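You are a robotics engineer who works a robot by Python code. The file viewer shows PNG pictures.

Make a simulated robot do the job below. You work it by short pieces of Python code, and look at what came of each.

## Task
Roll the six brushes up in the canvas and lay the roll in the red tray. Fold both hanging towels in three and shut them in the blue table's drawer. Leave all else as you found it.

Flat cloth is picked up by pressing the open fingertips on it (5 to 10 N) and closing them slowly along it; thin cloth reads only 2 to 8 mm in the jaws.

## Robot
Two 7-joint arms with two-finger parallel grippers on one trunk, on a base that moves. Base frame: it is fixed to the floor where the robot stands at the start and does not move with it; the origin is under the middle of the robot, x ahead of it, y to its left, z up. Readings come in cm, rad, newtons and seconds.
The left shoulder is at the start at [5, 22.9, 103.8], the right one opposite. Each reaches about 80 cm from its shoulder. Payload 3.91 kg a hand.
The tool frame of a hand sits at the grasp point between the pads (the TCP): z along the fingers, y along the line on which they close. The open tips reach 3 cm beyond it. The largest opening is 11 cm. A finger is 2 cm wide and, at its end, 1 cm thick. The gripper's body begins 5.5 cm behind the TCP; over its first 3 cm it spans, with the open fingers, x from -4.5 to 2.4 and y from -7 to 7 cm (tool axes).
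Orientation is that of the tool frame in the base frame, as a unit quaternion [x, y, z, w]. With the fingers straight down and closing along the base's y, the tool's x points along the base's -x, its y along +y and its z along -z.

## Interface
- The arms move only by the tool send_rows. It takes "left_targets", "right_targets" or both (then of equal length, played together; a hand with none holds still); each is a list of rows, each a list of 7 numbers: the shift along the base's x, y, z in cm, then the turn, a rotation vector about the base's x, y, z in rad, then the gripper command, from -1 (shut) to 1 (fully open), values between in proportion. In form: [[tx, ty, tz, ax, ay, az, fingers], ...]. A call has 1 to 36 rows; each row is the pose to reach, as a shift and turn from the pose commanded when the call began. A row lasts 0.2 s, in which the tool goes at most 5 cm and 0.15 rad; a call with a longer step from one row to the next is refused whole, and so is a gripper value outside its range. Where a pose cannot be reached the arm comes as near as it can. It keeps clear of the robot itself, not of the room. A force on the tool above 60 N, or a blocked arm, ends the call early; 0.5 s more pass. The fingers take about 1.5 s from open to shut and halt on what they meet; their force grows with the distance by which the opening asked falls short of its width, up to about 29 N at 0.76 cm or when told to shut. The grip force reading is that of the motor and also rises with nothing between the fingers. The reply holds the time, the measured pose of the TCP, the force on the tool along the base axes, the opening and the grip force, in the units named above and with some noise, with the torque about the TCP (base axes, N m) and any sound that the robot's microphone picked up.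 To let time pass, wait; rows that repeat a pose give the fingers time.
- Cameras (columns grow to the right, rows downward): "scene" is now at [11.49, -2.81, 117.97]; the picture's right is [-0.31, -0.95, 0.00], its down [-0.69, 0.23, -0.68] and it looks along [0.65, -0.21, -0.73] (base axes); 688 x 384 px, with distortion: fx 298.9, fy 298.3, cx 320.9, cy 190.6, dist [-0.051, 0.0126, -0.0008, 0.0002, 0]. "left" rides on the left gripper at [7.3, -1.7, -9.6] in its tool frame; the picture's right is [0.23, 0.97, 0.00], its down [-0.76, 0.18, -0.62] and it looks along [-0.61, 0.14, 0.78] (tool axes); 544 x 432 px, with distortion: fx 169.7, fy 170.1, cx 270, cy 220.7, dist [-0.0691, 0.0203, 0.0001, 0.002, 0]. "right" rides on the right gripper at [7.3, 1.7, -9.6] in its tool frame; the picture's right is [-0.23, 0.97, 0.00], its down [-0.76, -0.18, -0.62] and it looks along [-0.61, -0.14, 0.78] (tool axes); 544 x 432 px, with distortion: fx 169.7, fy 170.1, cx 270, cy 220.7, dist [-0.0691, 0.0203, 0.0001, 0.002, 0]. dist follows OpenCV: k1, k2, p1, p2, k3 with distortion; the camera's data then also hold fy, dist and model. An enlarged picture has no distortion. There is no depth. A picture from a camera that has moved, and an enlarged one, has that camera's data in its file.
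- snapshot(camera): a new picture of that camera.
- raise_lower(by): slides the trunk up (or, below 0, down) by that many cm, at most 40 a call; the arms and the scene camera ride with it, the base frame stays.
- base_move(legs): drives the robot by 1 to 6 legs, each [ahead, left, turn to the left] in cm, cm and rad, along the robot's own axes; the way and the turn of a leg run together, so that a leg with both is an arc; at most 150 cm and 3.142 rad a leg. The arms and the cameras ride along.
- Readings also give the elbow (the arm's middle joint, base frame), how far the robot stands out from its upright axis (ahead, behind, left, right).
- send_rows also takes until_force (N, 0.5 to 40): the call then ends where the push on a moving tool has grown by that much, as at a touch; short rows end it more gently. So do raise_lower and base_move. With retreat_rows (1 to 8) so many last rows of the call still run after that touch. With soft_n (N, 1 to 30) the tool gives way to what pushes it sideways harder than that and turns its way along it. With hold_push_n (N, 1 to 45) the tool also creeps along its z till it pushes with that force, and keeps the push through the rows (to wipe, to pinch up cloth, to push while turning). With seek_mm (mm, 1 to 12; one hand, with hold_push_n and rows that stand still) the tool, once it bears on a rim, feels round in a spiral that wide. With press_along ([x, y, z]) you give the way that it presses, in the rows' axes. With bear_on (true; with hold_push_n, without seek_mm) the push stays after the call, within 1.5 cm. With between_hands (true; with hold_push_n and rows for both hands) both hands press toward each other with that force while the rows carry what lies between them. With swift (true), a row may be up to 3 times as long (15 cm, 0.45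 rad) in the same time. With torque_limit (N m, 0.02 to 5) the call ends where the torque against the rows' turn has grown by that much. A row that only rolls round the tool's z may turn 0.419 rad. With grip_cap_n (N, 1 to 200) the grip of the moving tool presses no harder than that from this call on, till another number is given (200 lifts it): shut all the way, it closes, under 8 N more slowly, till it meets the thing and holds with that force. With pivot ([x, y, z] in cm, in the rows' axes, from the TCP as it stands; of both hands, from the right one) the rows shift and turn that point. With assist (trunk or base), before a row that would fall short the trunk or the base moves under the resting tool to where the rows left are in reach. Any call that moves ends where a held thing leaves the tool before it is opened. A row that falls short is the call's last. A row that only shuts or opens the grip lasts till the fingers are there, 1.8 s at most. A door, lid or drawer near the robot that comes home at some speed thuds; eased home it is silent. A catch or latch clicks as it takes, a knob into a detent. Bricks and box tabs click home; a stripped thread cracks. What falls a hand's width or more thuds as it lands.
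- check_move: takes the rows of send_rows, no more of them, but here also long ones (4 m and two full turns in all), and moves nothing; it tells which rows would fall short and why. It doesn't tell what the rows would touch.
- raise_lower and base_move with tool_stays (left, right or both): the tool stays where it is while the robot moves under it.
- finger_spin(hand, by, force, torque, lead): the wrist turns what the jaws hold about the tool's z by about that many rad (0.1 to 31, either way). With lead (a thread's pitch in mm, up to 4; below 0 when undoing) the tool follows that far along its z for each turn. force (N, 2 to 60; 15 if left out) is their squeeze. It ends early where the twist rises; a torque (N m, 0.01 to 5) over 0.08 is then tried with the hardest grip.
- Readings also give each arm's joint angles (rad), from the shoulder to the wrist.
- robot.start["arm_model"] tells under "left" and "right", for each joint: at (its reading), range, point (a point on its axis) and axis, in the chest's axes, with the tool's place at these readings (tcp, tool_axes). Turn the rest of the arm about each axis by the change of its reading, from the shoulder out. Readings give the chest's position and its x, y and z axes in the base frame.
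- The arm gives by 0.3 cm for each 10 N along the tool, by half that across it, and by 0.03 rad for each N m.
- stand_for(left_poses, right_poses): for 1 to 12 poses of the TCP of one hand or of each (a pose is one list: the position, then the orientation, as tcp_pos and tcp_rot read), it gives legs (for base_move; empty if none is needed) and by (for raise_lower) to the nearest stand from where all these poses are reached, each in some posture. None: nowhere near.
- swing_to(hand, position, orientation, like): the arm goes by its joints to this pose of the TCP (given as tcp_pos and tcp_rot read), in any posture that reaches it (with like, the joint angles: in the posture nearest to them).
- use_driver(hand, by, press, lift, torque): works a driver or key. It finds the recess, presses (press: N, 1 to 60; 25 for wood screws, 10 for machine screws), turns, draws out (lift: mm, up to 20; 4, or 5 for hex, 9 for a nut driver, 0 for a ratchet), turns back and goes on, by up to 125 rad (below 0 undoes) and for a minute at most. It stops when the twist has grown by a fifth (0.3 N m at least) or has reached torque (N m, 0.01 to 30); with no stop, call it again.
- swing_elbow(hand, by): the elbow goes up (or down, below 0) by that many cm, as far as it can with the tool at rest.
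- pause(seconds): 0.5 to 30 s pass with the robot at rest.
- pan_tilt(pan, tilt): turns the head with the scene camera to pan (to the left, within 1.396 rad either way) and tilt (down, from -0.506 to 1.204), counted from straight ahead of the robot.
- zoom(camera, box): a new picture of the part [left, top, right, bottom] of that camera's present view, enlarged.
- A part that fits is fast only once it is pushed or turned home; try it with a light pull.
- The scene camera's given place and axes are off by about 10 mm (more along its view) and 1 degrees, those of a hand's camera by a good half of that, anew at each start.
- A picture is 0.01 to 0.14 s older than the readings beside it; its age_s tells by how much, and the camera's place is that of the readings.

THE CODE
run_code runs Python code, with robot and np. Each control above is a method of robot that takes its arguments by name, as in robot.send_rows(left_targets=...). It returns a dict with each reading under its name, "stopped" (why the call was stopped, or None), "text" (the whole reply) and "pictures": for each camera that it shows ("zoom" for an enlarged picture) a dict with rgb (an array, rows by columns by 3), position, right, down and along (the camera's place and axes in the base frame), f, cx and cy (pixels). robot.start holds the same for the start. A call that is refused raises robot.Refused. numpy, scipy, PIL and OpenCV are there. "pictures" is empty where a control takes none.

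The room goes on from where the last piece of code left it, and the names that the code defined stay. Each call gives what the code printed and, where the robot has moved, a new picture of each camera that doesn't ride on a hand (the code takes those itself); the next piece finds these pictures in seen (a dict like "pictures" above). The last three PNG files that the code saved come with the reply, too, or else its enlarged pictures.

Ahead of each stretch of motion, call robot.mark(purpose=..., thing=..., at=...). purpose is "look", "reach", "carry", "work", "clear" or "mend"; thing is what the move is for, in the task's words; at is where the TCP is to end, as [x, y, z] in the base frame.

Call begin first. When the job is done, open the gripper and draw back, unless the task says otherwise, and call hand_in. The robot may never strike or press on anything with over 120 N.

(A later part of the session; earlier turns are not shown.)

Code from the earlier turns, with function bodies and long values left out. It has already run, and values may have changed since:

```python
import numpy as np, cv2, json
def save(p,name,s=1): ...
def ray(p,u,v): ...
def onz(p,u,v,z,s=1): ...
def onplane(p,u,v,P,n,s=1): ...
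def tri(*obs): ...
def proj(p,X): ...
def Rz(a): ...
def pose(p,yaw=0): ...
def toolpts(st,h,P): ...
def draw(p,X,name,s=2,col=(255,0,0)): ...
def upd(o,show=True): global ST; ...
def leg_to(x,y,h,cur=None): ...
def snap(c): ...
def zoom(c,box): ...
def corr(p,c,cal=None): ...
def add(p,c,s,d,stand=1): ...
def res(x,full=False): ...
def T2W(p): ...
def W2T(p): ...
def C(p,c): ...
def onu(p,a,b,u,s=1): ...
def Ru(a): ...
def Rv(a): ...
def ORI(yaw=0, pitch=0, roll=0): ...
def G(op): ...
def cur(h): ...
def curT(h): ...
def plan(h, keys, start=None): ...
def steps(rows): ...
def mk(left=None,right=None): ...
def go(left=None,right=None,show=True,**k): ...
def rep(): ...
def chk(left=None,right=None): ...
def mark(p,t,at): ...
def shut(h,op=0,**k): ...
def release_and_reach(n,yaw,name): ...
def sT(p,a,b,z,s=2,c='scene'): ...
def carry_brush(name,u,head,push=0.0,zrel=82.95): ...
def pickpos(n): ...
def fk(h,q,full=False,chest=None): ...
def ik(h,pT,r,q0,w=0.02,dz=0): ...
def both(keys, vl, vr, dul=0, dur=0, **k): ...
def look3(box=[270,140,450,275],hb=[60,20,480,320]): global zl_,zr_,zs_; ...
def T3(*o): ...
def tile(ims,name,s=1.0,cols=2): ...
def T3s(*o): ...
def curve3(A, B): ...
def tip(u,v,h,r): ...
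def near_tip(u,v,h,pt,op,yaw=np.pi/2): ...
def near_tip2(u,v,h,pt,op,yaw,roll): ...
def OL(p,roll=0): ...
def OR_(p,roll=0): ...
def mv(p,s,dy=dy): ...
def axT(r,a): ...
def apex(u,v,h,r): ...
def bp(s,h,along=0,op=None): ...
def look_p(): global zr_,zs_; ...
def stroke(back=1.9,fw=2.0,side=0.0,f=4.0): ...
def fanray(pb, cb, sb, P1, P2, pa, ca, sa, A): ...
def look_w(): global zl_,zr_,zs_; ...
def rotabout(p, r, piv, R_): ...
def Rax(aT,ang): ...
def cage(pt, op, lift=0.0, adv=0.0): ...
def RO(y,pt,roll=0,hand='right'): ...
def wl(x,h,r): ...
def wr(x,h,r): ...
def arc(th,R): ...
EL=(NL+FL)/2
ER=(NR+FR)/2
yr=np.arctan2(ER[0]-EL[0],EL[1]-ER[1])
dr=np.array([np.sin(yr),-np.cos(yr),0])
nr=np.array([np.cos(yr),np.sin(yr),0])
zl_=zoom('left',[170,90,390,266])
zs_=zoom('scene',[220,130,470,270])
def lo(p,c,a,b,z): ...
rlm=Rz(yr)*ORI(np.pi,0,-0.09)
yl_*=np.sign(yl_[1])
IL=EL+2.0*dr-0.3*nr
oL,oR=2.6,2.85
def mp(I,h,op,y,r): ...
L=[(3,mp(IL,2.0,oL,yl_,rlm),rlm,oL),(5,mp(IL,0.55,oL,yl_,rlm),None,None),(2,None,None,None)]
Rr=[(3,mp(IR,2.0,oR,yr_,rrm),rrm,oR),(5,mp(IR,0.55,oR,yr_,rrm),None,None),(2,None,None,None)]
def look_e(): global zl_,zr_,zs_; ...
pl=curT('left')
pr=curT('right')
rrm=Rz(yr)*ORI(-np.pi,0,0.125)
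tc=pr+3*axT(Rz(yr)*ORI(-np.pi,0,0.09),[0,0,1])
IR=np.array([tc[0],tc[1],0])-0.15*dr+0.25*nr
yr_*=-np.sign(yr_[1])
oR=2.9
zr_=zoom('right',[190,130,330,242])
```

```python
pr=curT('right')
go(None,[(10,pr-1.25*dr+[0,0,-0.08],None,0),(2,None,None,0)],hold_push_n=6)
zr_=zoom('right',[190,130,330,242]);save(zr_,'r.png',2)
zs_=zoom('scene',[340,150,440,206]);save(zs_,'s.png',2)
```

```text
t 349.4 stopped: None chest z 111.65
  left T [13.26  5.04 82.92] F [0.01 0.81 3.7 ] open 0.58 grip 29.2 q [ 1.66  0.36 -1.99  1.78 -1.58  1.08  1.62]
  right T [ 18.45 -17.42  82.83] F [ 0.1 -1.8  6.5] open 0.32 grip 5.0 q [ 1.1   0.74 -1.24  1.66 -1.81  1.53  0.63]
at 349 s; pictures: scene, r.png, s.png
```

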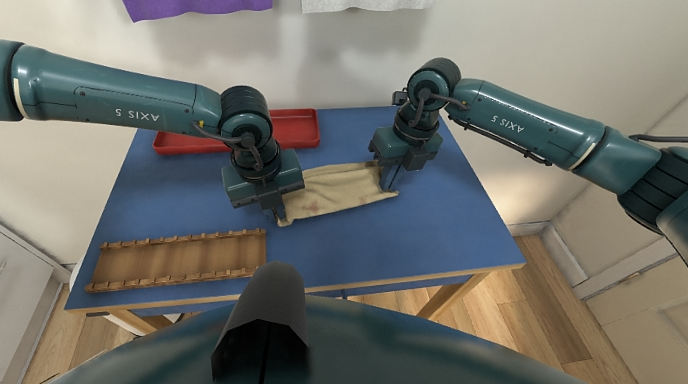

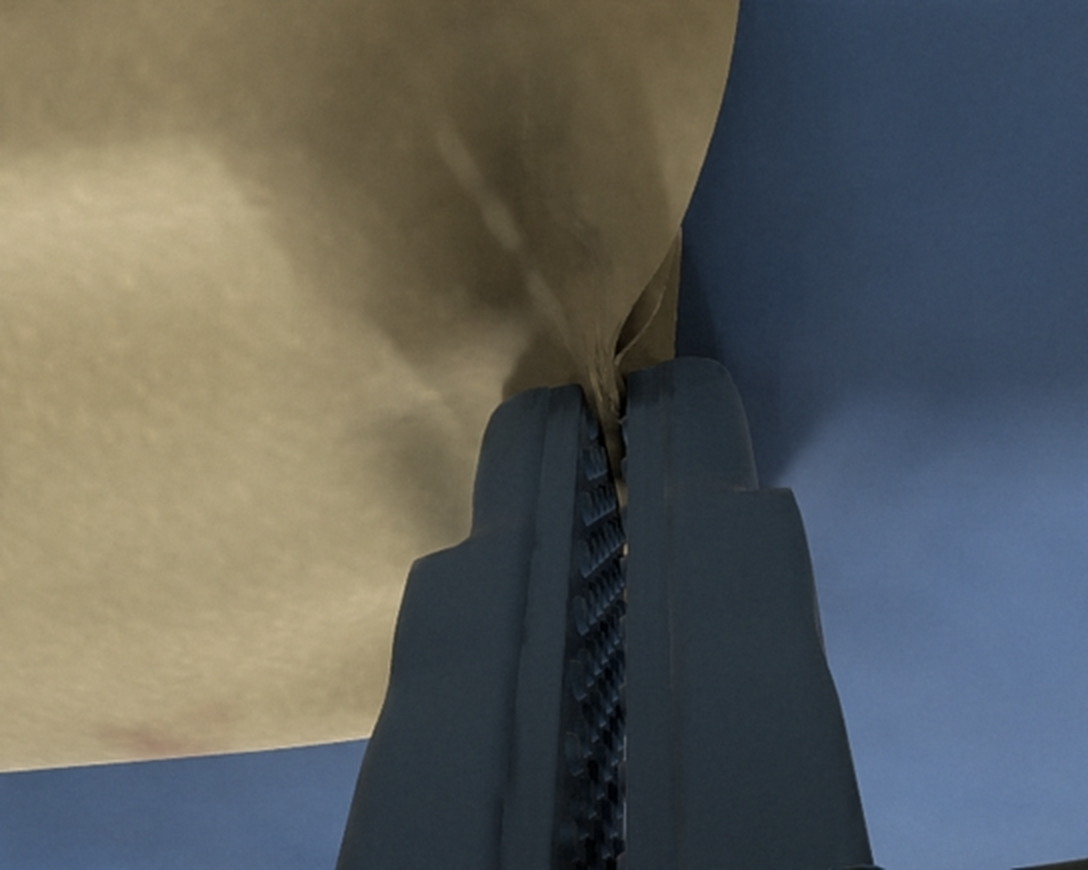

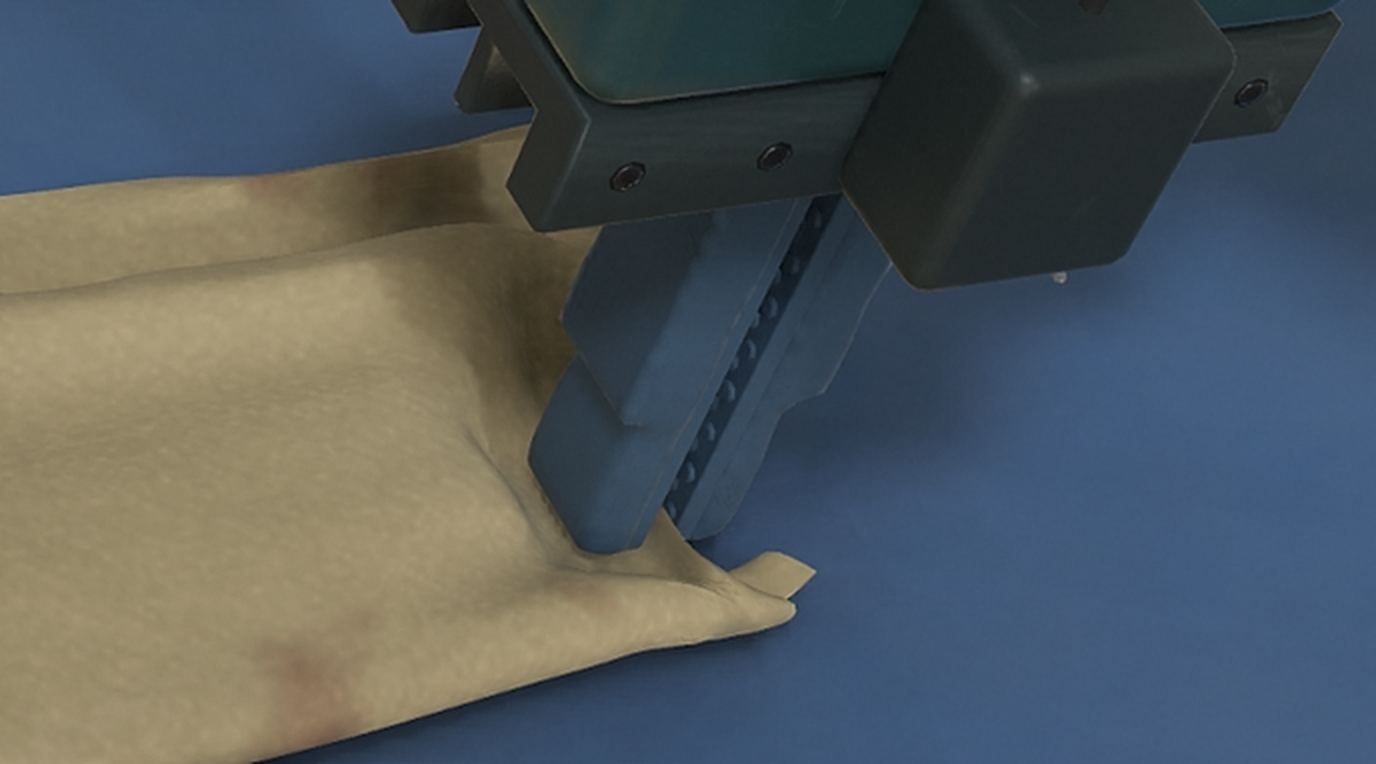

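```python
pl=curT('left');pr=curT('right')
mark('carry','roll',[36.5,1,84])
go([(2,pl+[0,0,0.15],None,0),(8,pl+[0.5,0.2,4.6],None,0)],[(2,pr+[0,0,0.2],None,0),(8,pr+[0.5,0.2,4.7],None,0)])
def look_c():
    global zl_,zr_,zs_
    zl_=zoom('left',[200,70,500,310]);save(zl_,'l.png',2)
    zr_=zoom('right',[40,70,340,310]);save(zr_,'r.png',2)
    zs_=zoom('scene',[220,110,470,250]);save(zs_,'s.png',2)
look_c()
```

```text
t 351.7 stopped: None chest z 111.64
  left T [13.7   5.23 87.43] F [ 0.44 -0.35 -0.8 ] open 0.51 grip 28.8 q [ 1.73  0.39 -1.93  1.8  -1.49  1.16  1.59]
  right T [ 18.84 -17.21  87.2 ] F [ 0.27  0.33 -0.3 ] open 0.3 grip 4.1 q [ 1.18  0.74 -1.2   1.68 -1.75  1.61  0.65]
at 352 s; pictures: scene, l.png, r.png, s.png
```

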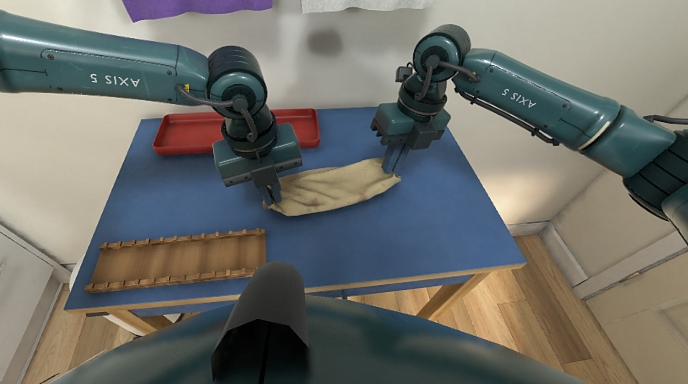

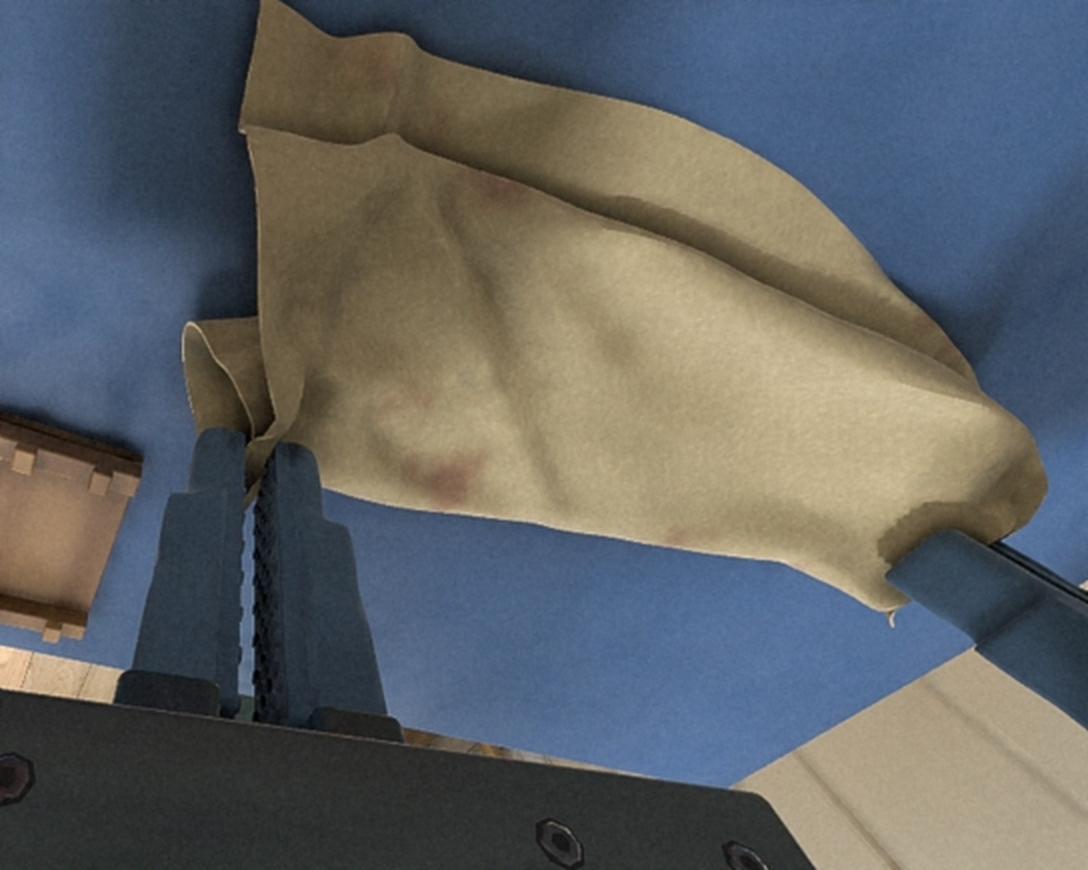

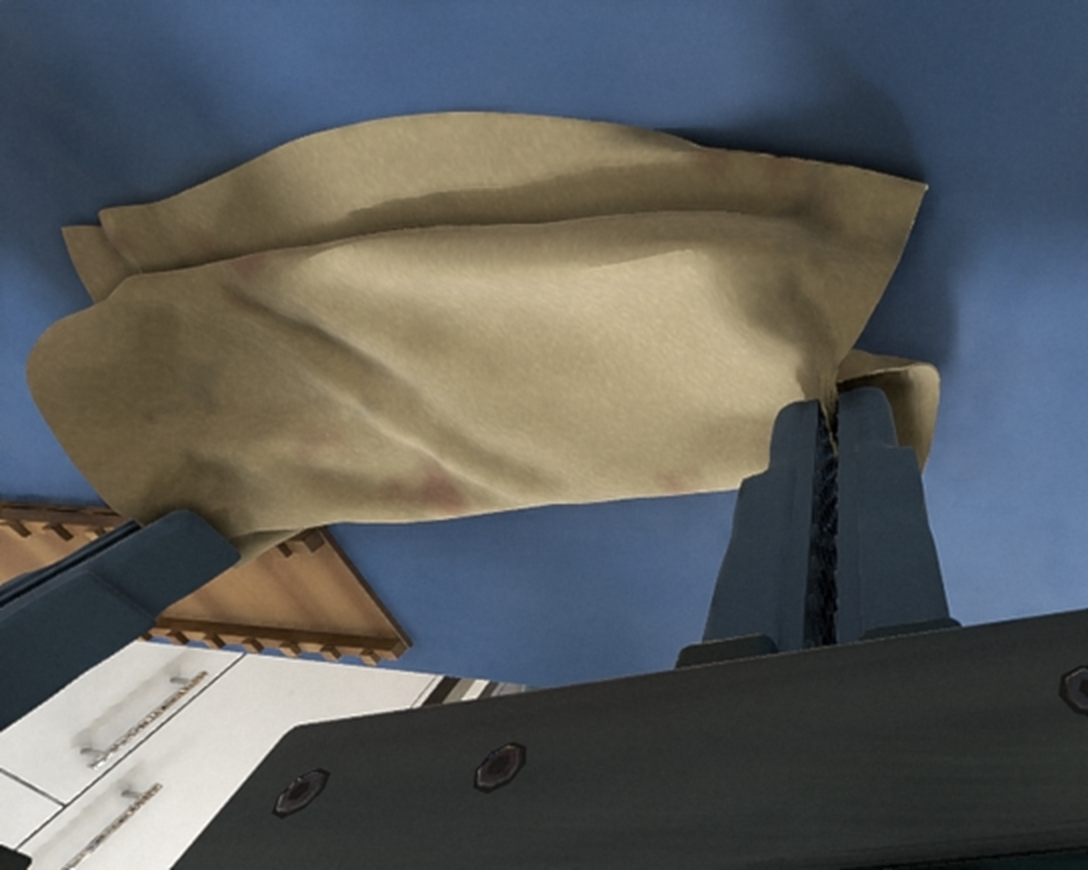

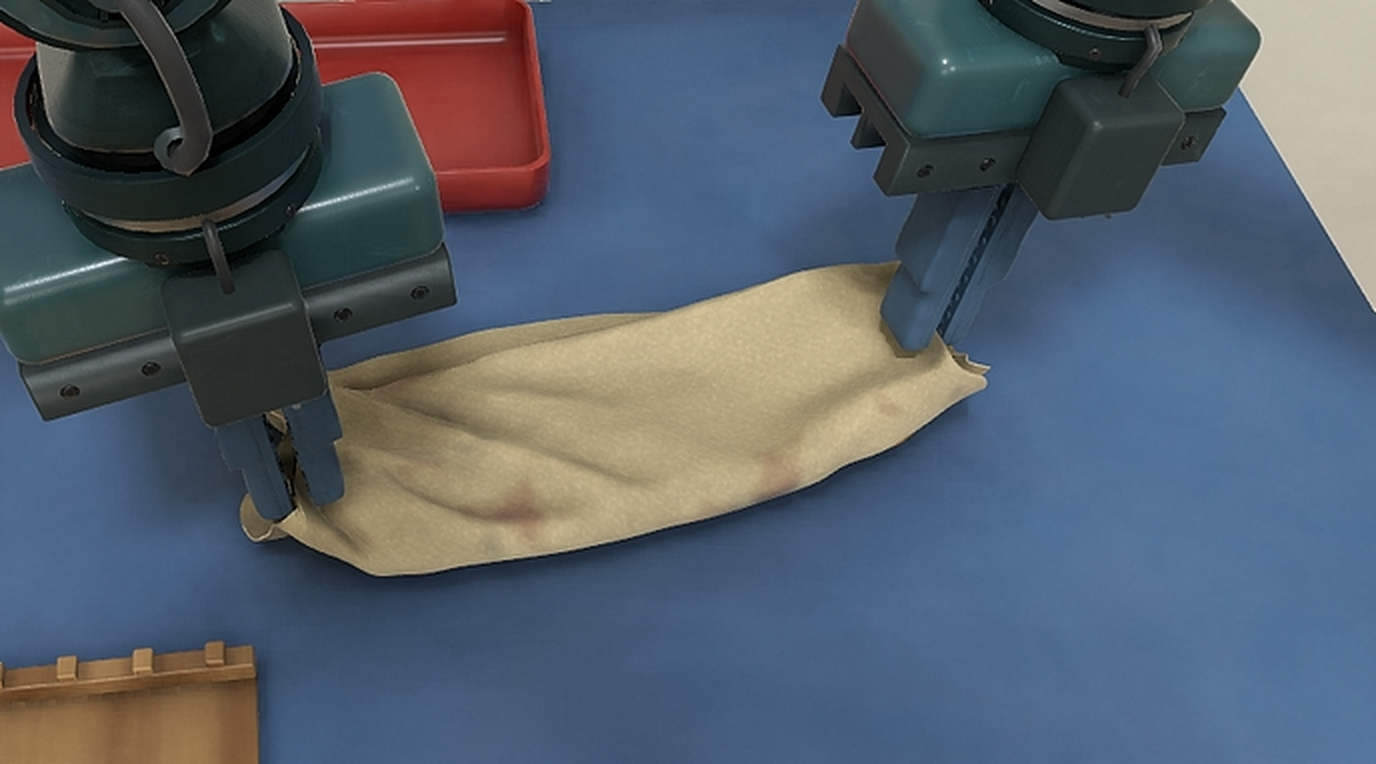

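```python
o=shut('right',0,grip_cap_n=25);print(o['text'][:900]);rep()
```

```text
time_s: 352.4
left_tcp_pos: [64.67, -13.9, 87.39]
left_tcp_rot: [0.998, 0.047, 0.003, 0.044]
left_ft_force: [0.5, -0.3, -1.1]
left_mean force: [0.54, -0.29, -0.99]
left_ft_torque: [0.02, 0.09, 0.01]
left_opening: 0.51
left_grasp_force: 28.5
left_joint angles: [1.731, 0.389, -1.93, 1.801, -1.491, 1.161, 1.595]
left_elbow: [60.51, 16.12, 115.69]
right_tcp_pos: [67.39, -36.82, 87.29]
right_tcp_rot: [0.997, 0.049, -0.002, -0.064]
right_ft_force: [0.3, 0.3, -0.1]
right_mean force: [0.22, 0.25, -0.26]
right_ft_torque: [-0.02, 0.05, -0.01]
right_opening: 0.24
right_grasp_force: 29.0
right_joint angles: [1.176, 0.742, -1.201, 1.682, -1.747, 1.616, 0.649]
right_elbow: [44.21, -57.91, 102.99]
right joints allow a turn about the tool's z of: [2.443, -3.665]
trunk travel left (down, up): [-33.7, 16.6]
robot x, y, heading: [22.3, -12.18, -0.133]
stands out: [58.0, 30.0, 39.0, 50.0]
chest position: [2
t 352.4 stopped: None chest z 111.64
  left T [13.69  5.25 87.39] F [ 0.53 -0.24 -1.1 ] open 0.51 grip 28.5 q [ 1.73  0.39 -1.93  1.8  -1.49  1.16  1.59]
  right T [ 18.89 -17.24  87.29] F [ 0.27  0.33 -0.1 ] open 0.24 grip 29.0 q [ 1.18  0.74 -1.2   1.68 -1.75  1.62  0.65]
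at 353 s; pictures: scene
```

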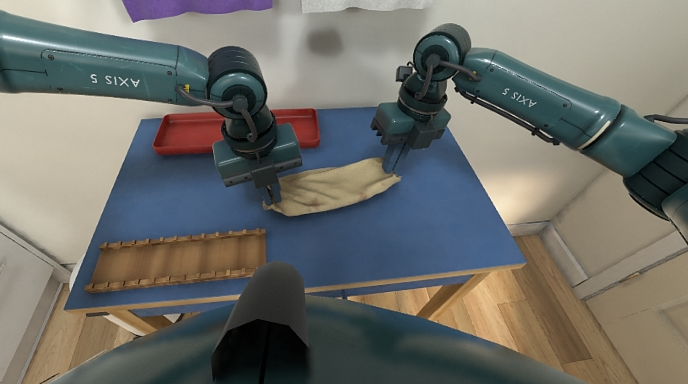

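```python
def tipT(h):
    p=curT(h);return p+3*axT(cur(h)[1],[0,0,1])
print(cur('left'))
tl,tr=tipT('left'),tipT('right');print(tl,tr,np.linalg.norm(tl-tr))
SP=np.linalg.norm((tl-tr)[:2])+0.5
def RP(u,v,h,y,pt,rollL=0.15,rollR=0.18,sp=None,dh=0):
    sp=sp or SP;d=np.array([np.sin(y),-np.cos(y),0]);c=np.array([u,v,0])
    a=Rz(y)*ORI(np.pi,pt,-rollL);b=Rz(y)*ORI(-np.pi,pt,rollR);l=c-sp/2*d;r=c+sp/2*d
    return (tip(l[0],l[1],h+dh,a),a),(tip(r[0],r[1],h-dh,b),b)
def RK(keys,op=None):
    L=[];Rr=[]
    for n,*a in keys:
        l,r=RP(*a);L.append((n,*l,op));Rr.append((n,*r,op))
    return L,Rr
c0=(tl+tr)/2
L,Rr=RK([(7,c0[0]+1.5,c0[1]+0.5,8.3,0.2,0.0)])
go(L,Rr);look_c()
```

```text
(array([ 64.67, -13.9 ,  87.39]), Rotation.from_matrix(array([[ 1.  ,  0.09,  0.01],
                            [ 0.09, -0.99, -0.09],
                            [ 0.  ,  0.09, -1.  ]])))
[13.75  4.99 84.4 ] [ 18.82 -16.86  84.31] 22.433644321044884
t 354.7 stopped: None chest z 111.64
  left T [15.43  6.32 91.17] F [ 0.67 -0.63 -1.4 ] open 0.51 grip 29.2 q [ 1.77  0.47 -1.87  1.79 -1.43  1.18  1.5 ]
  right T [ 20.2  -17.15  91.09] F [ 0.38  0.24 -0.3 ] open 0.24 grip 29.2 q [ 1.24  0.72 -1.15  1.62 -1.67  1.67  0.62]
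at 356 s; pictures: scene, l.png, r.png, s.png
```

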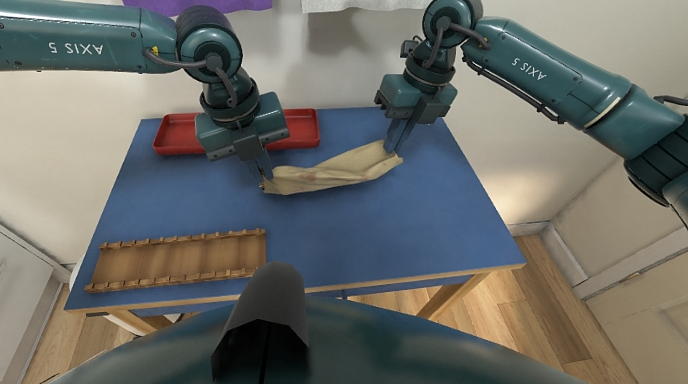

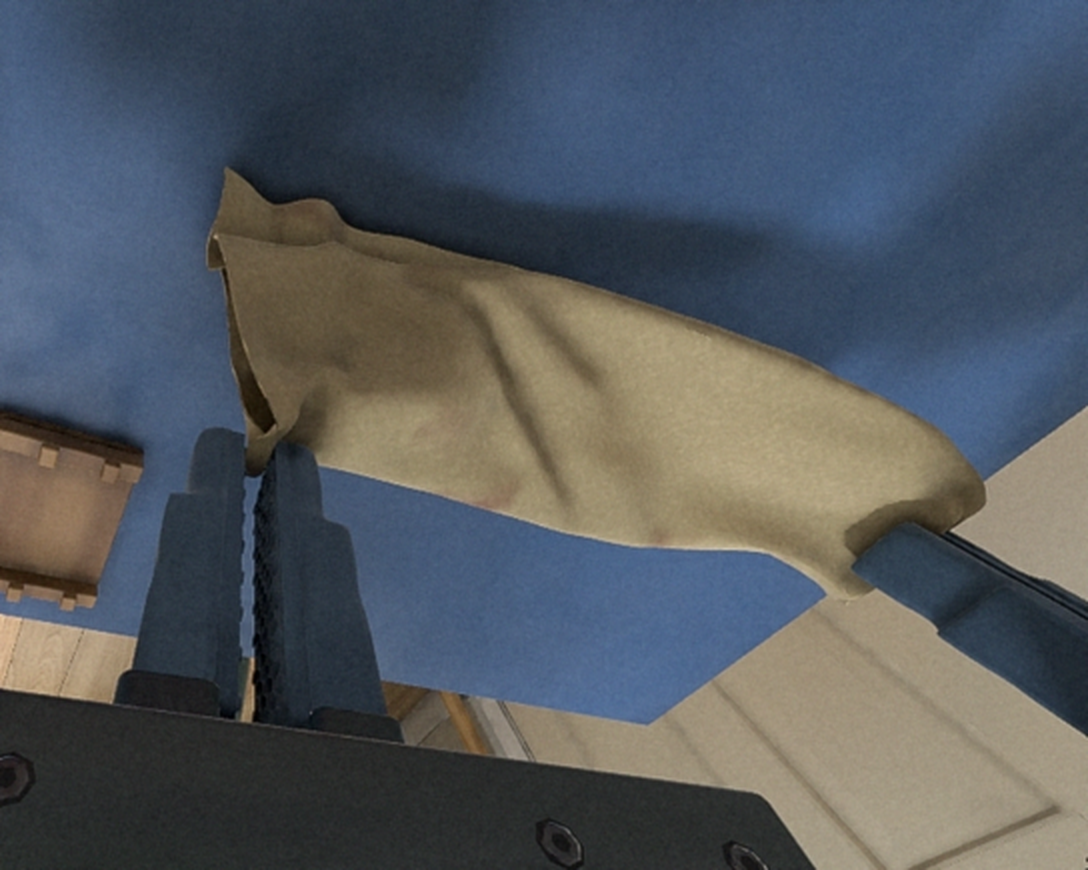

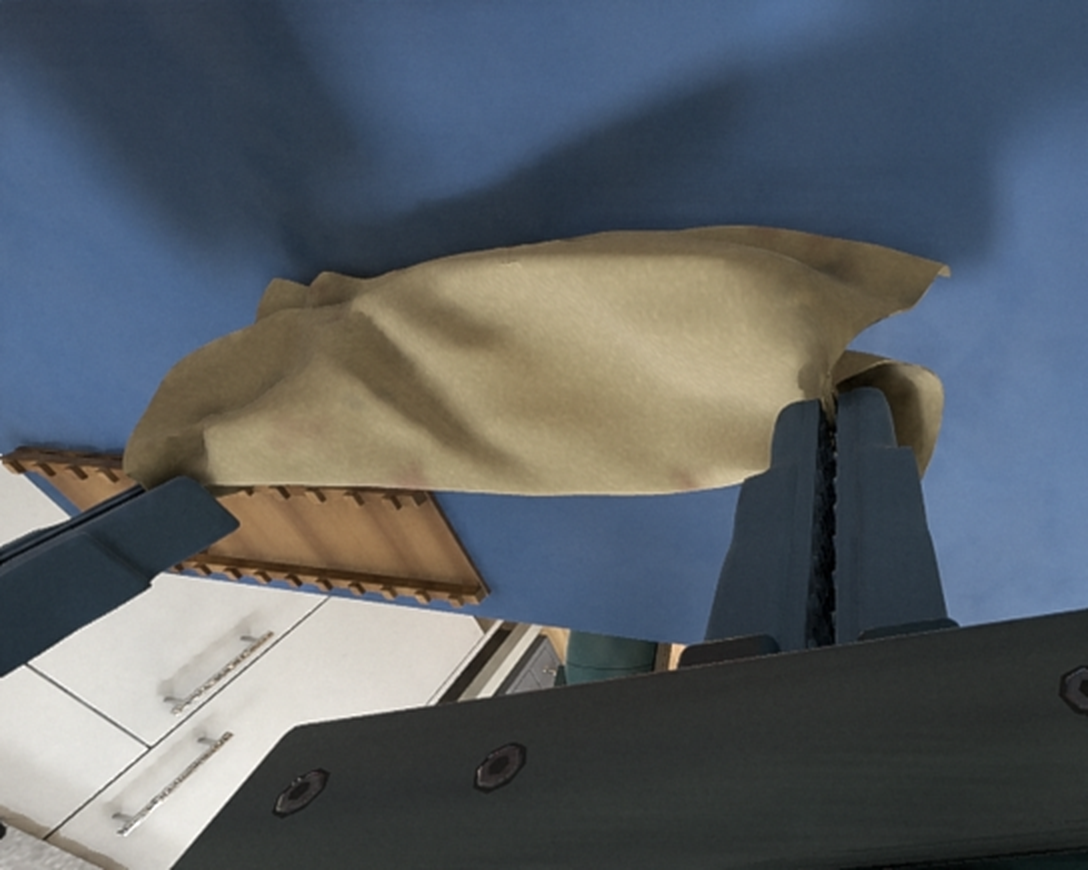

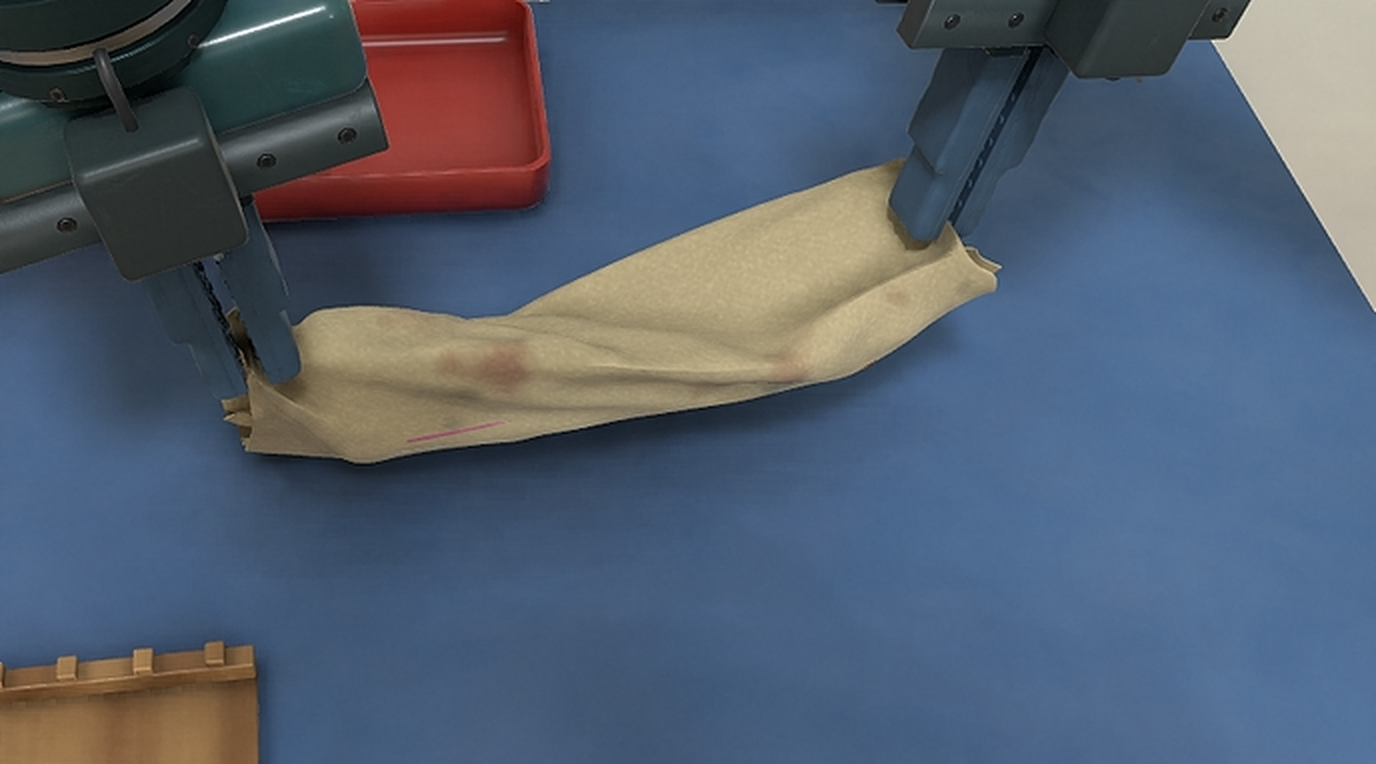

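```python
z4=zoom('scene',[245,150,325,206]);save(z4,'s.png',2)
z5=zoom('left',[235,100,335,220]);save(z5,'l.png',2)
z6=zoom('right',[40,120,200,250]);save(z6,'r.png',2)
```

```text
at 356 s; pictures: s.png, l.png, r.png
```

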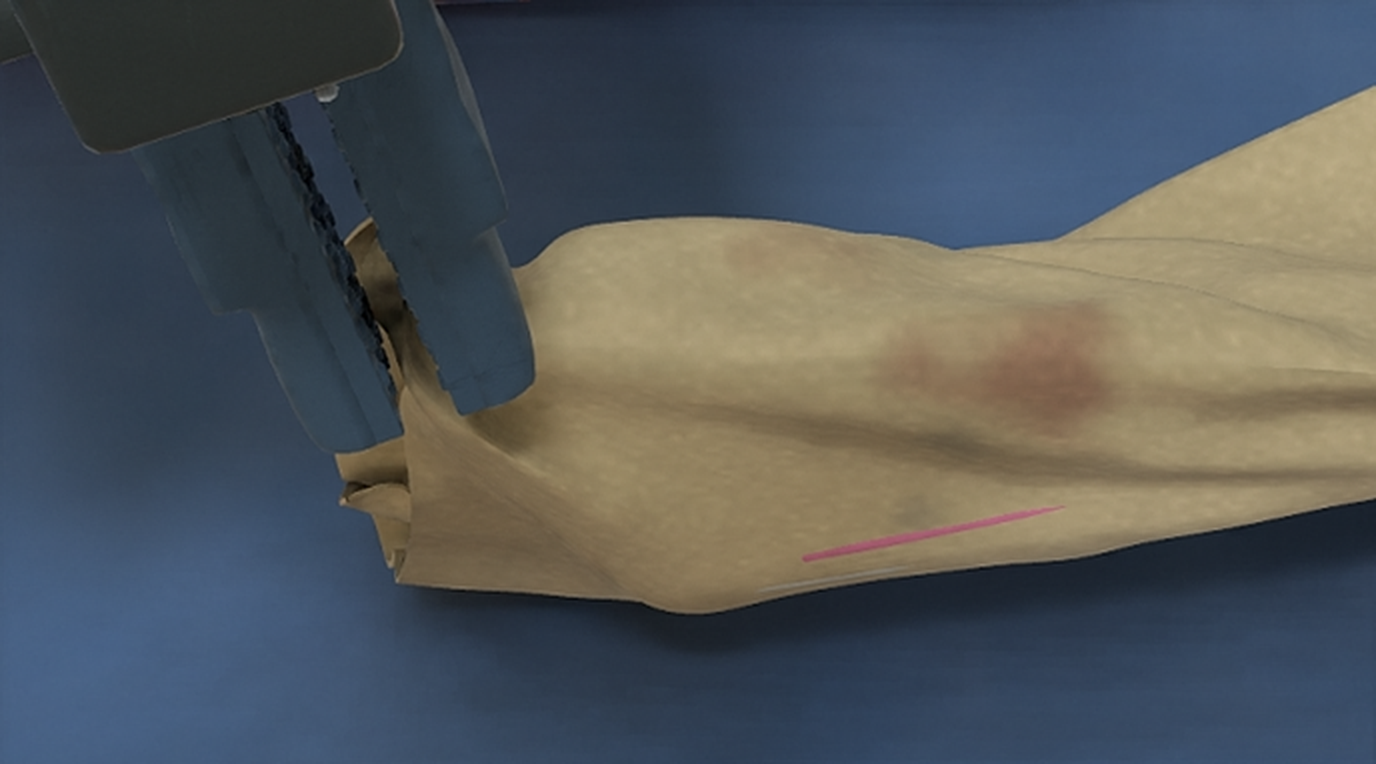

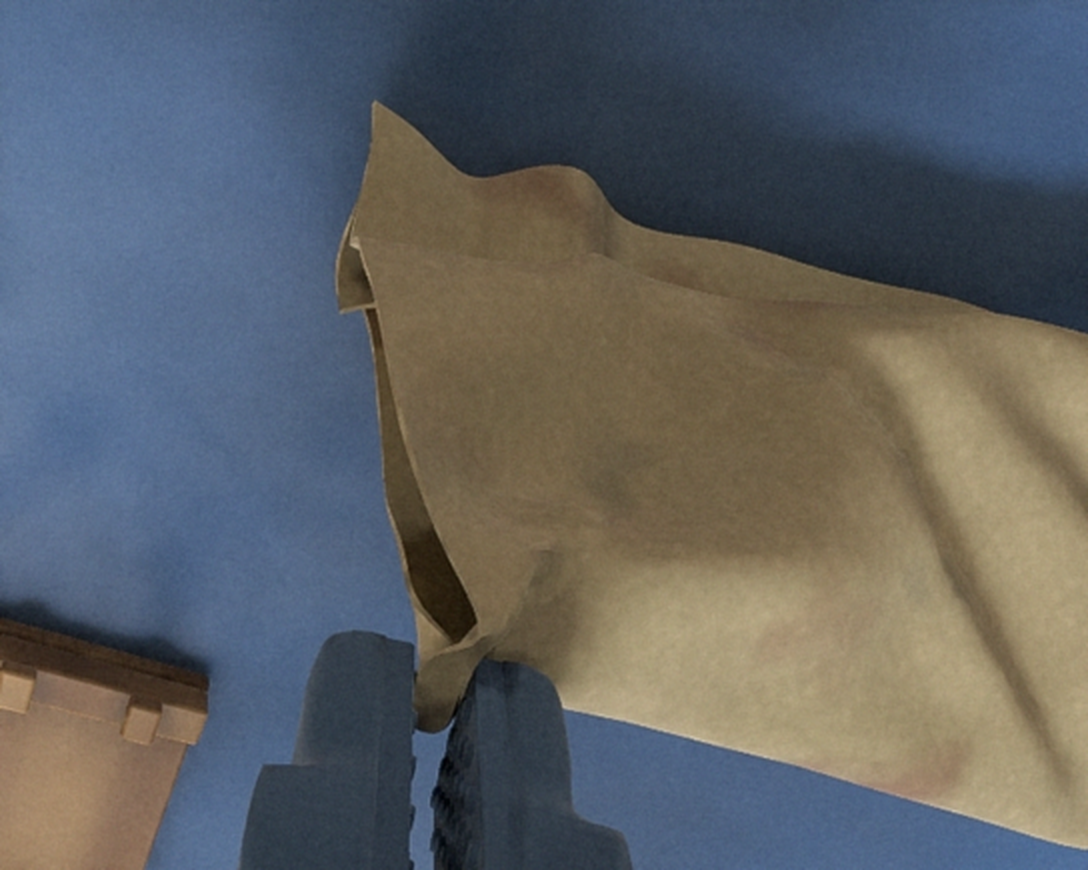

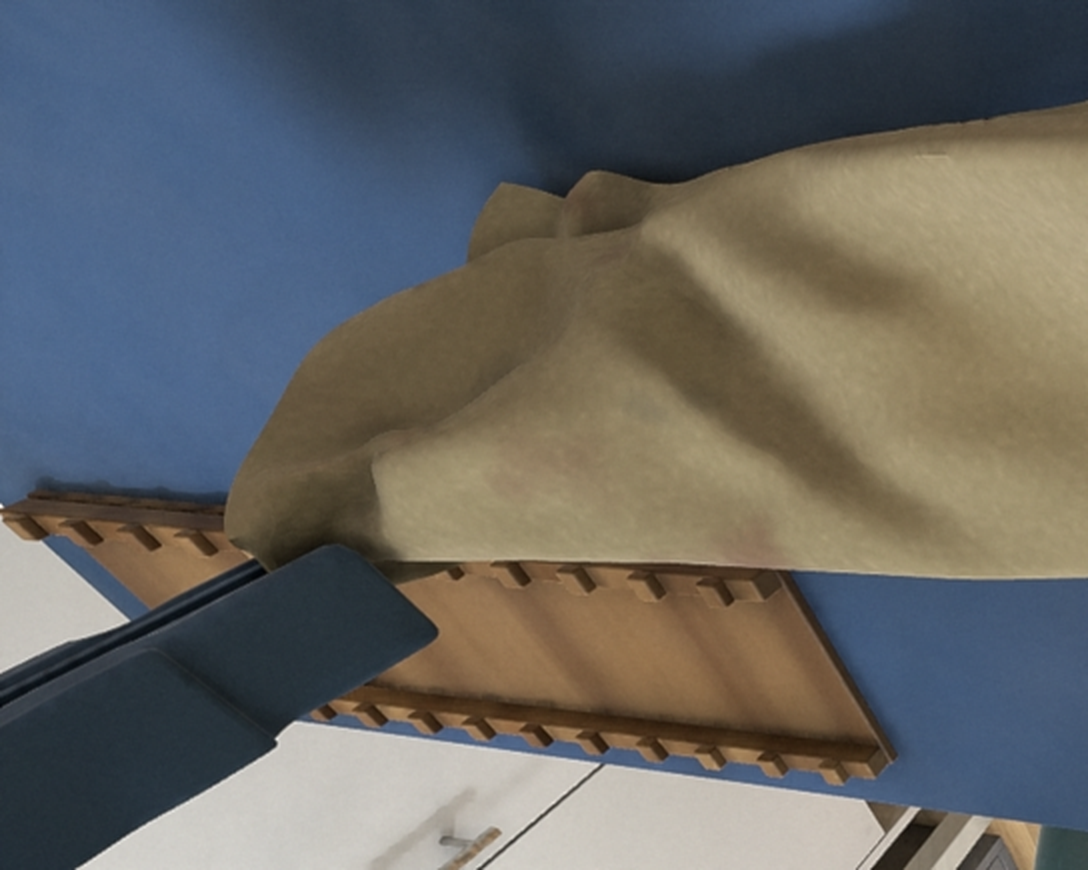

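```python
for n,(a,b) in dict(c=(398,583),bulge=(700,612),mid=(1100,555),inner=(338,455),A=(343,500)).items():
    print(n,[sT(z4,a,b,z).round(1) for z in(80.2,81.5)])
print('tail corner',T3((z5,'left',375,101),(z6,'right',500,184)))
print('inner corner?',[ (sT(z5,341,312,z,c='left').round(1)) for z in(80,81,82)])
print(T3((z4,'scene',338,455),(z5,'left',336,270)),T3((z4,'scene',343,500),(z5,'left',341,312)))
print(tipT('left'),tipT('right'))
for a,b in [(600,425),(740,400),(850,376),(995,288)]: print([sT(zs_,a,b,z).round(1) for z in(80.5,82.5,84.5)])
```

```text
c [array([18.8,  7. , 80.2]), array([17.7,  6.8, 81.5])]
bulge [array([17.9,  2.9, 80.2]), array([16.8,  2.8, 81.5])]
mid [array([18.3, -2.8, 80.2]), array([17.3, -2.6, 81.5])]
inner [array([21.2,  7.9, 80.2]), array([20.1,  7.7, 81.5])]
A [array([20.4,  7.8, 80.2]), array([19.3,  7.6, 81.5])]
tail corner (array([20.15,  7.29, 79.53]), 0.02)
inner corner? [array([17.4,  6.8, 80. ]), array([17.7,  7. , 81. ]), array([17.9,  7.1, 82. ])]
(array([18.6 ,  7.5 , 83.18]), 0.08) (array([18.07,  7.34, 82.93]), 0.05)
[15.52  5.87 88.2 ] [ 20.09 -16.65  88.13]
[array([18.6, -5.5, 80.5]), array([16.9, -5.2, 82.5]), array([15.3, -4.9, 84.5])]
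[array([ 19.2, -10.7,  80.5]), array([ 17.6, -10.1,  82.5]), array([15.9, -9.6, 84.5])]
[array([ 20. , -15. ,  80.5]), array([ 18.3, -14.2,  82.5]), array([ 16.6, -13.5,  84.5])]
[array([ 23.9, -21.6,  80.5]), array([ 22. , -20.6,  82.5]), array([ 20.2, -19.5,  84.5])]
at 356 s; pictures: none, as the robot has not moved
```

```python
c0=(tipT('left')+tipT('right'))/2
L,Rr=RK([(4,c0[0]+1.2,c0[1]+1.5,8.4,0.19,0.0),(9,22.5,8.0,8.5,0.08,0.04),(6,24.0,12.0,8.5,0.03,0.08)])
chk(L,Rr)
go(L,Rr)
def look_c():
    global zl_,zr_,zs_
    zl_=zoom('left',[200,70,500,310]);save(zl_,'l.png',2)
    zr_=zoom('right',[40,70,340,310]);save(zr_,'r.png',2)
    zs_=zoom('scene',[130,90,350,213]);save(zs_,'s.png',2)
look_c()
```

```text
left_targets 19 (np.float64(1.75), np.float64(0.012))
right_targets 19 (np.float64(1.62), np.float64(0.014))
every row is in reach
t 359.7 stopped: None chest z 111.69
  left T [23.43 23.87 91.32] F [ 0.35 -0.46 -1.1 ] open 0.51 grip 28.8 q [ 1.75  0.83 -1.87  1.62 -1.41  1.23  0.81]
  right T [24.11 -0.05 91.32] F [ 0.06  0.41 -0.5 ] open 0.24 grip 28.9 q [ 1.31  0.27 -1.24  1.37 -1.84  1.57  1.  ]
at 362 s; pictures: scene, l.png, r.png, s.png
```

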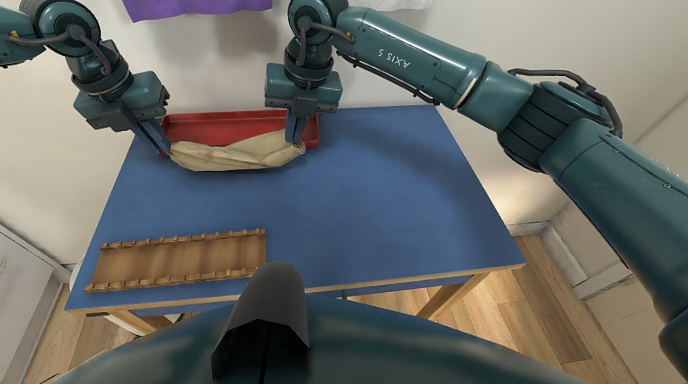

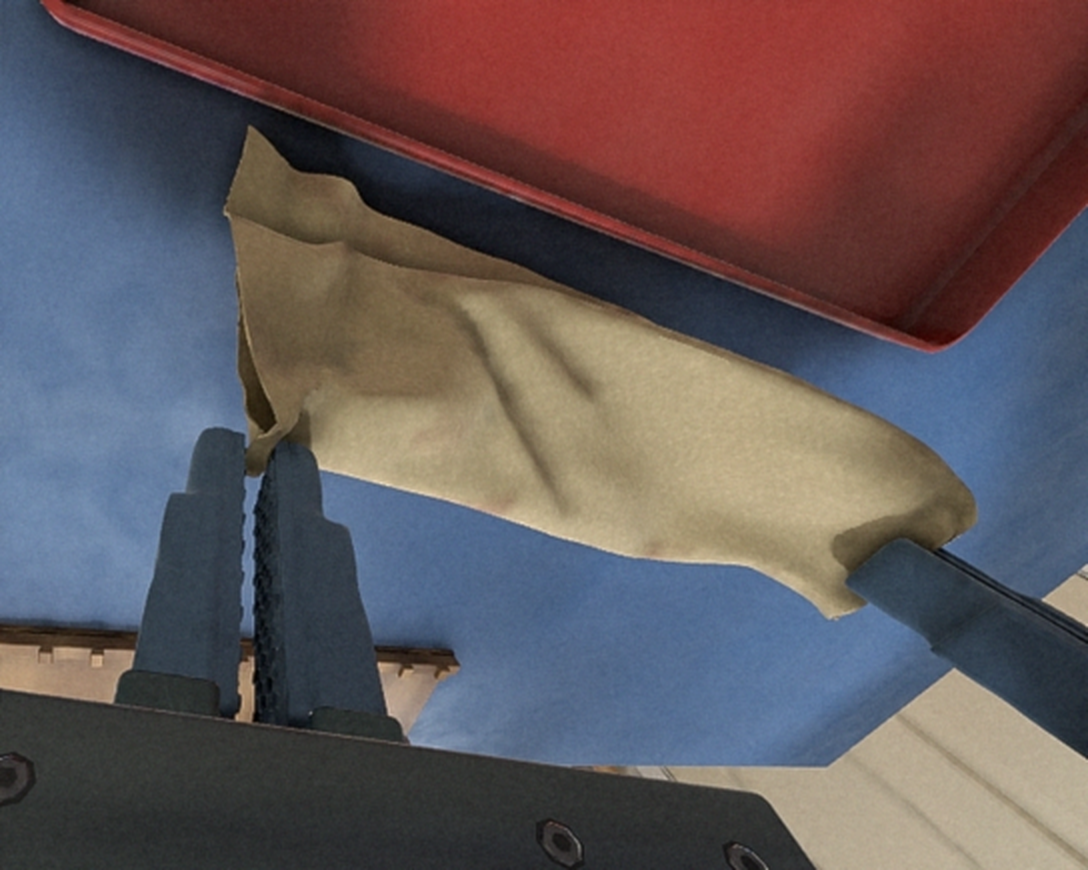

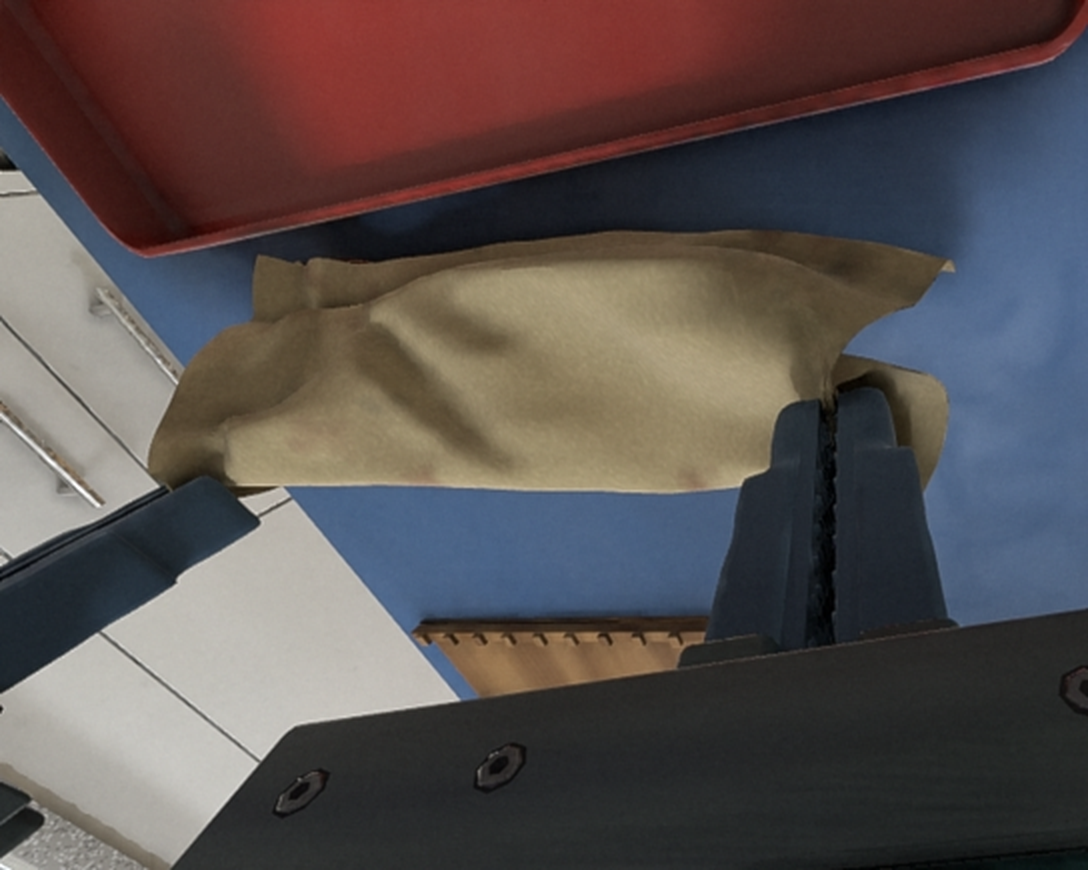

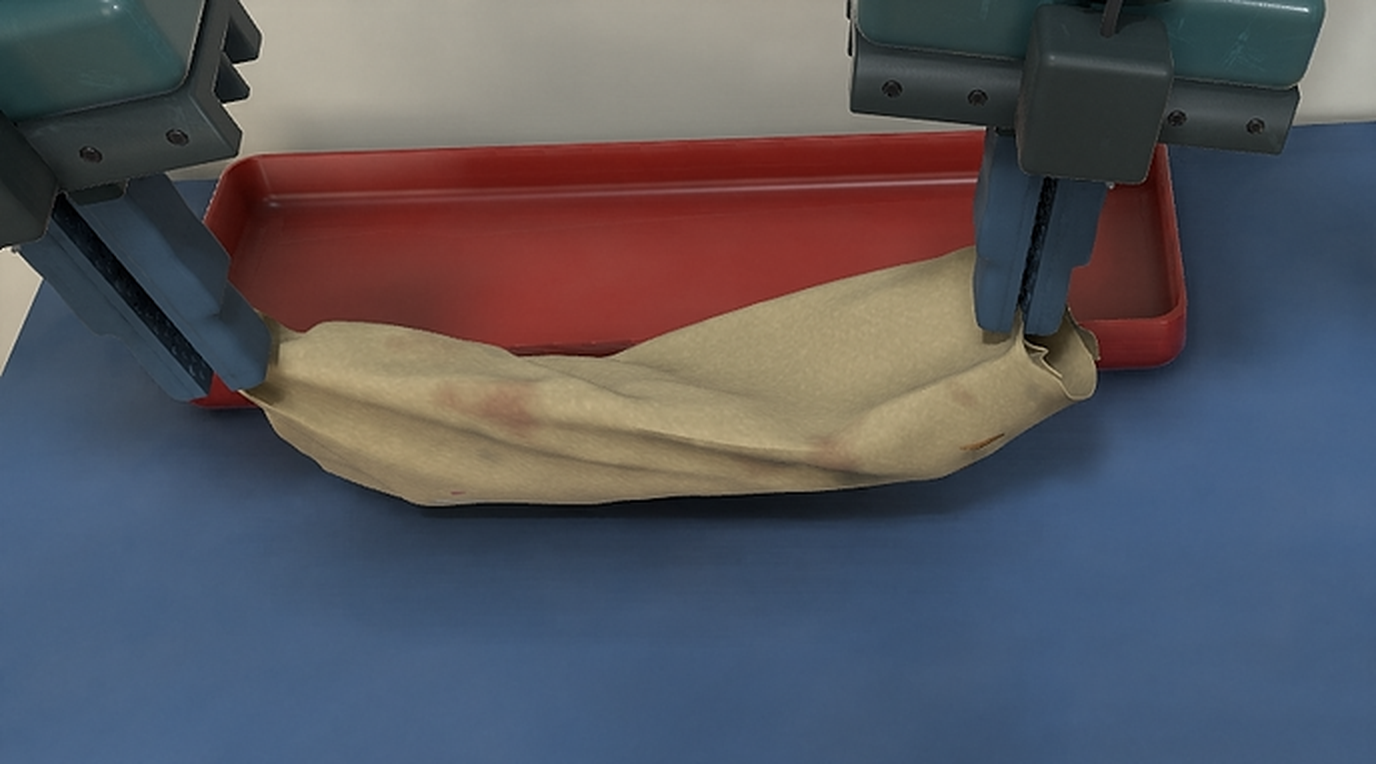

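```python
print(tipT('left'),tipT('right'))
for a,b in [(325,470),(420,505),(600,503),(850,487),(940,478),(985,442)]: print([sT(zs_,a,b,z).round(1) for z in(80.3,82,84)])
print('tail L',T3((zl_,'left',248,126),(zr_,'right',258,256)))
print('tail edge',curve3((zl_,'left',2,[(290,168),(350,180),(450,243),(550,280)]),(zr_,'right',2,[(258,256),(300,263),(318,258),(400,258),(500,241),(600,232),(750,231),(850,240),(950,262)])).round(1))
for a,b in [(700,335),(850,405),(950,470)]: print(curve3((zl_,'left',2,[(a,b)]),(zr_,'right',2,[(500,241),(600,232),(750,231),(850,240),(950,262)])).round(1))
z4=zoom('scene',[160,135,260,191]);save(z4,'s.png',2)
z5=zoom('scene',[255,125,335,181]);save(z5,'a.png',2)
```

```text
[23.68 23.43 88.36] [24.33  0.51 88.38]
[array([27.6, 24.1, 80.3]), array([25.9, 23.3, 82. ]), array([23.9, 22.2, 84. ])]
[array([25.7, 20.8, 80.3]), array([24. , 20.1, 82. ]), array([22.1, 19.2, 84. ])]
[array([25.2, 15. , 80.3]), array([23.6, 14.5, 82. ]), array([21.7, 13.9, 84. ])]
[array([25.2,  6.8, 80.3]), array([23.6,  6.6, 82. ]), array([21.7,  6.4, 84. ])]
[array([25.4,  3.8, 80.3]), array([23.7,  3.8, 82. ]), array([21.8,  3.6, 84. ])]
[array([26.9,  2.3, 80.3]), array([25.2,  2.2, 82. ]), array([23.2,  2.2, 84. ])]
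tail L (array([30.36, 23.83, 80.66]), 0.12)
tail edge [[29.6 21.8 77.9  0. ]
 [29.8 20.4 80.2  0. ]
 [28.8 14.  75.4  0. ]
 [28.6 10.6 77.9  0. ]]
[[28.5  6.5 81.7  0. ]]
[[27.9  1.3 84.2  0. ]]
[[27.  -2.1 86.3  0.1]]
at 367 s; pictures: s.png, a.png
```

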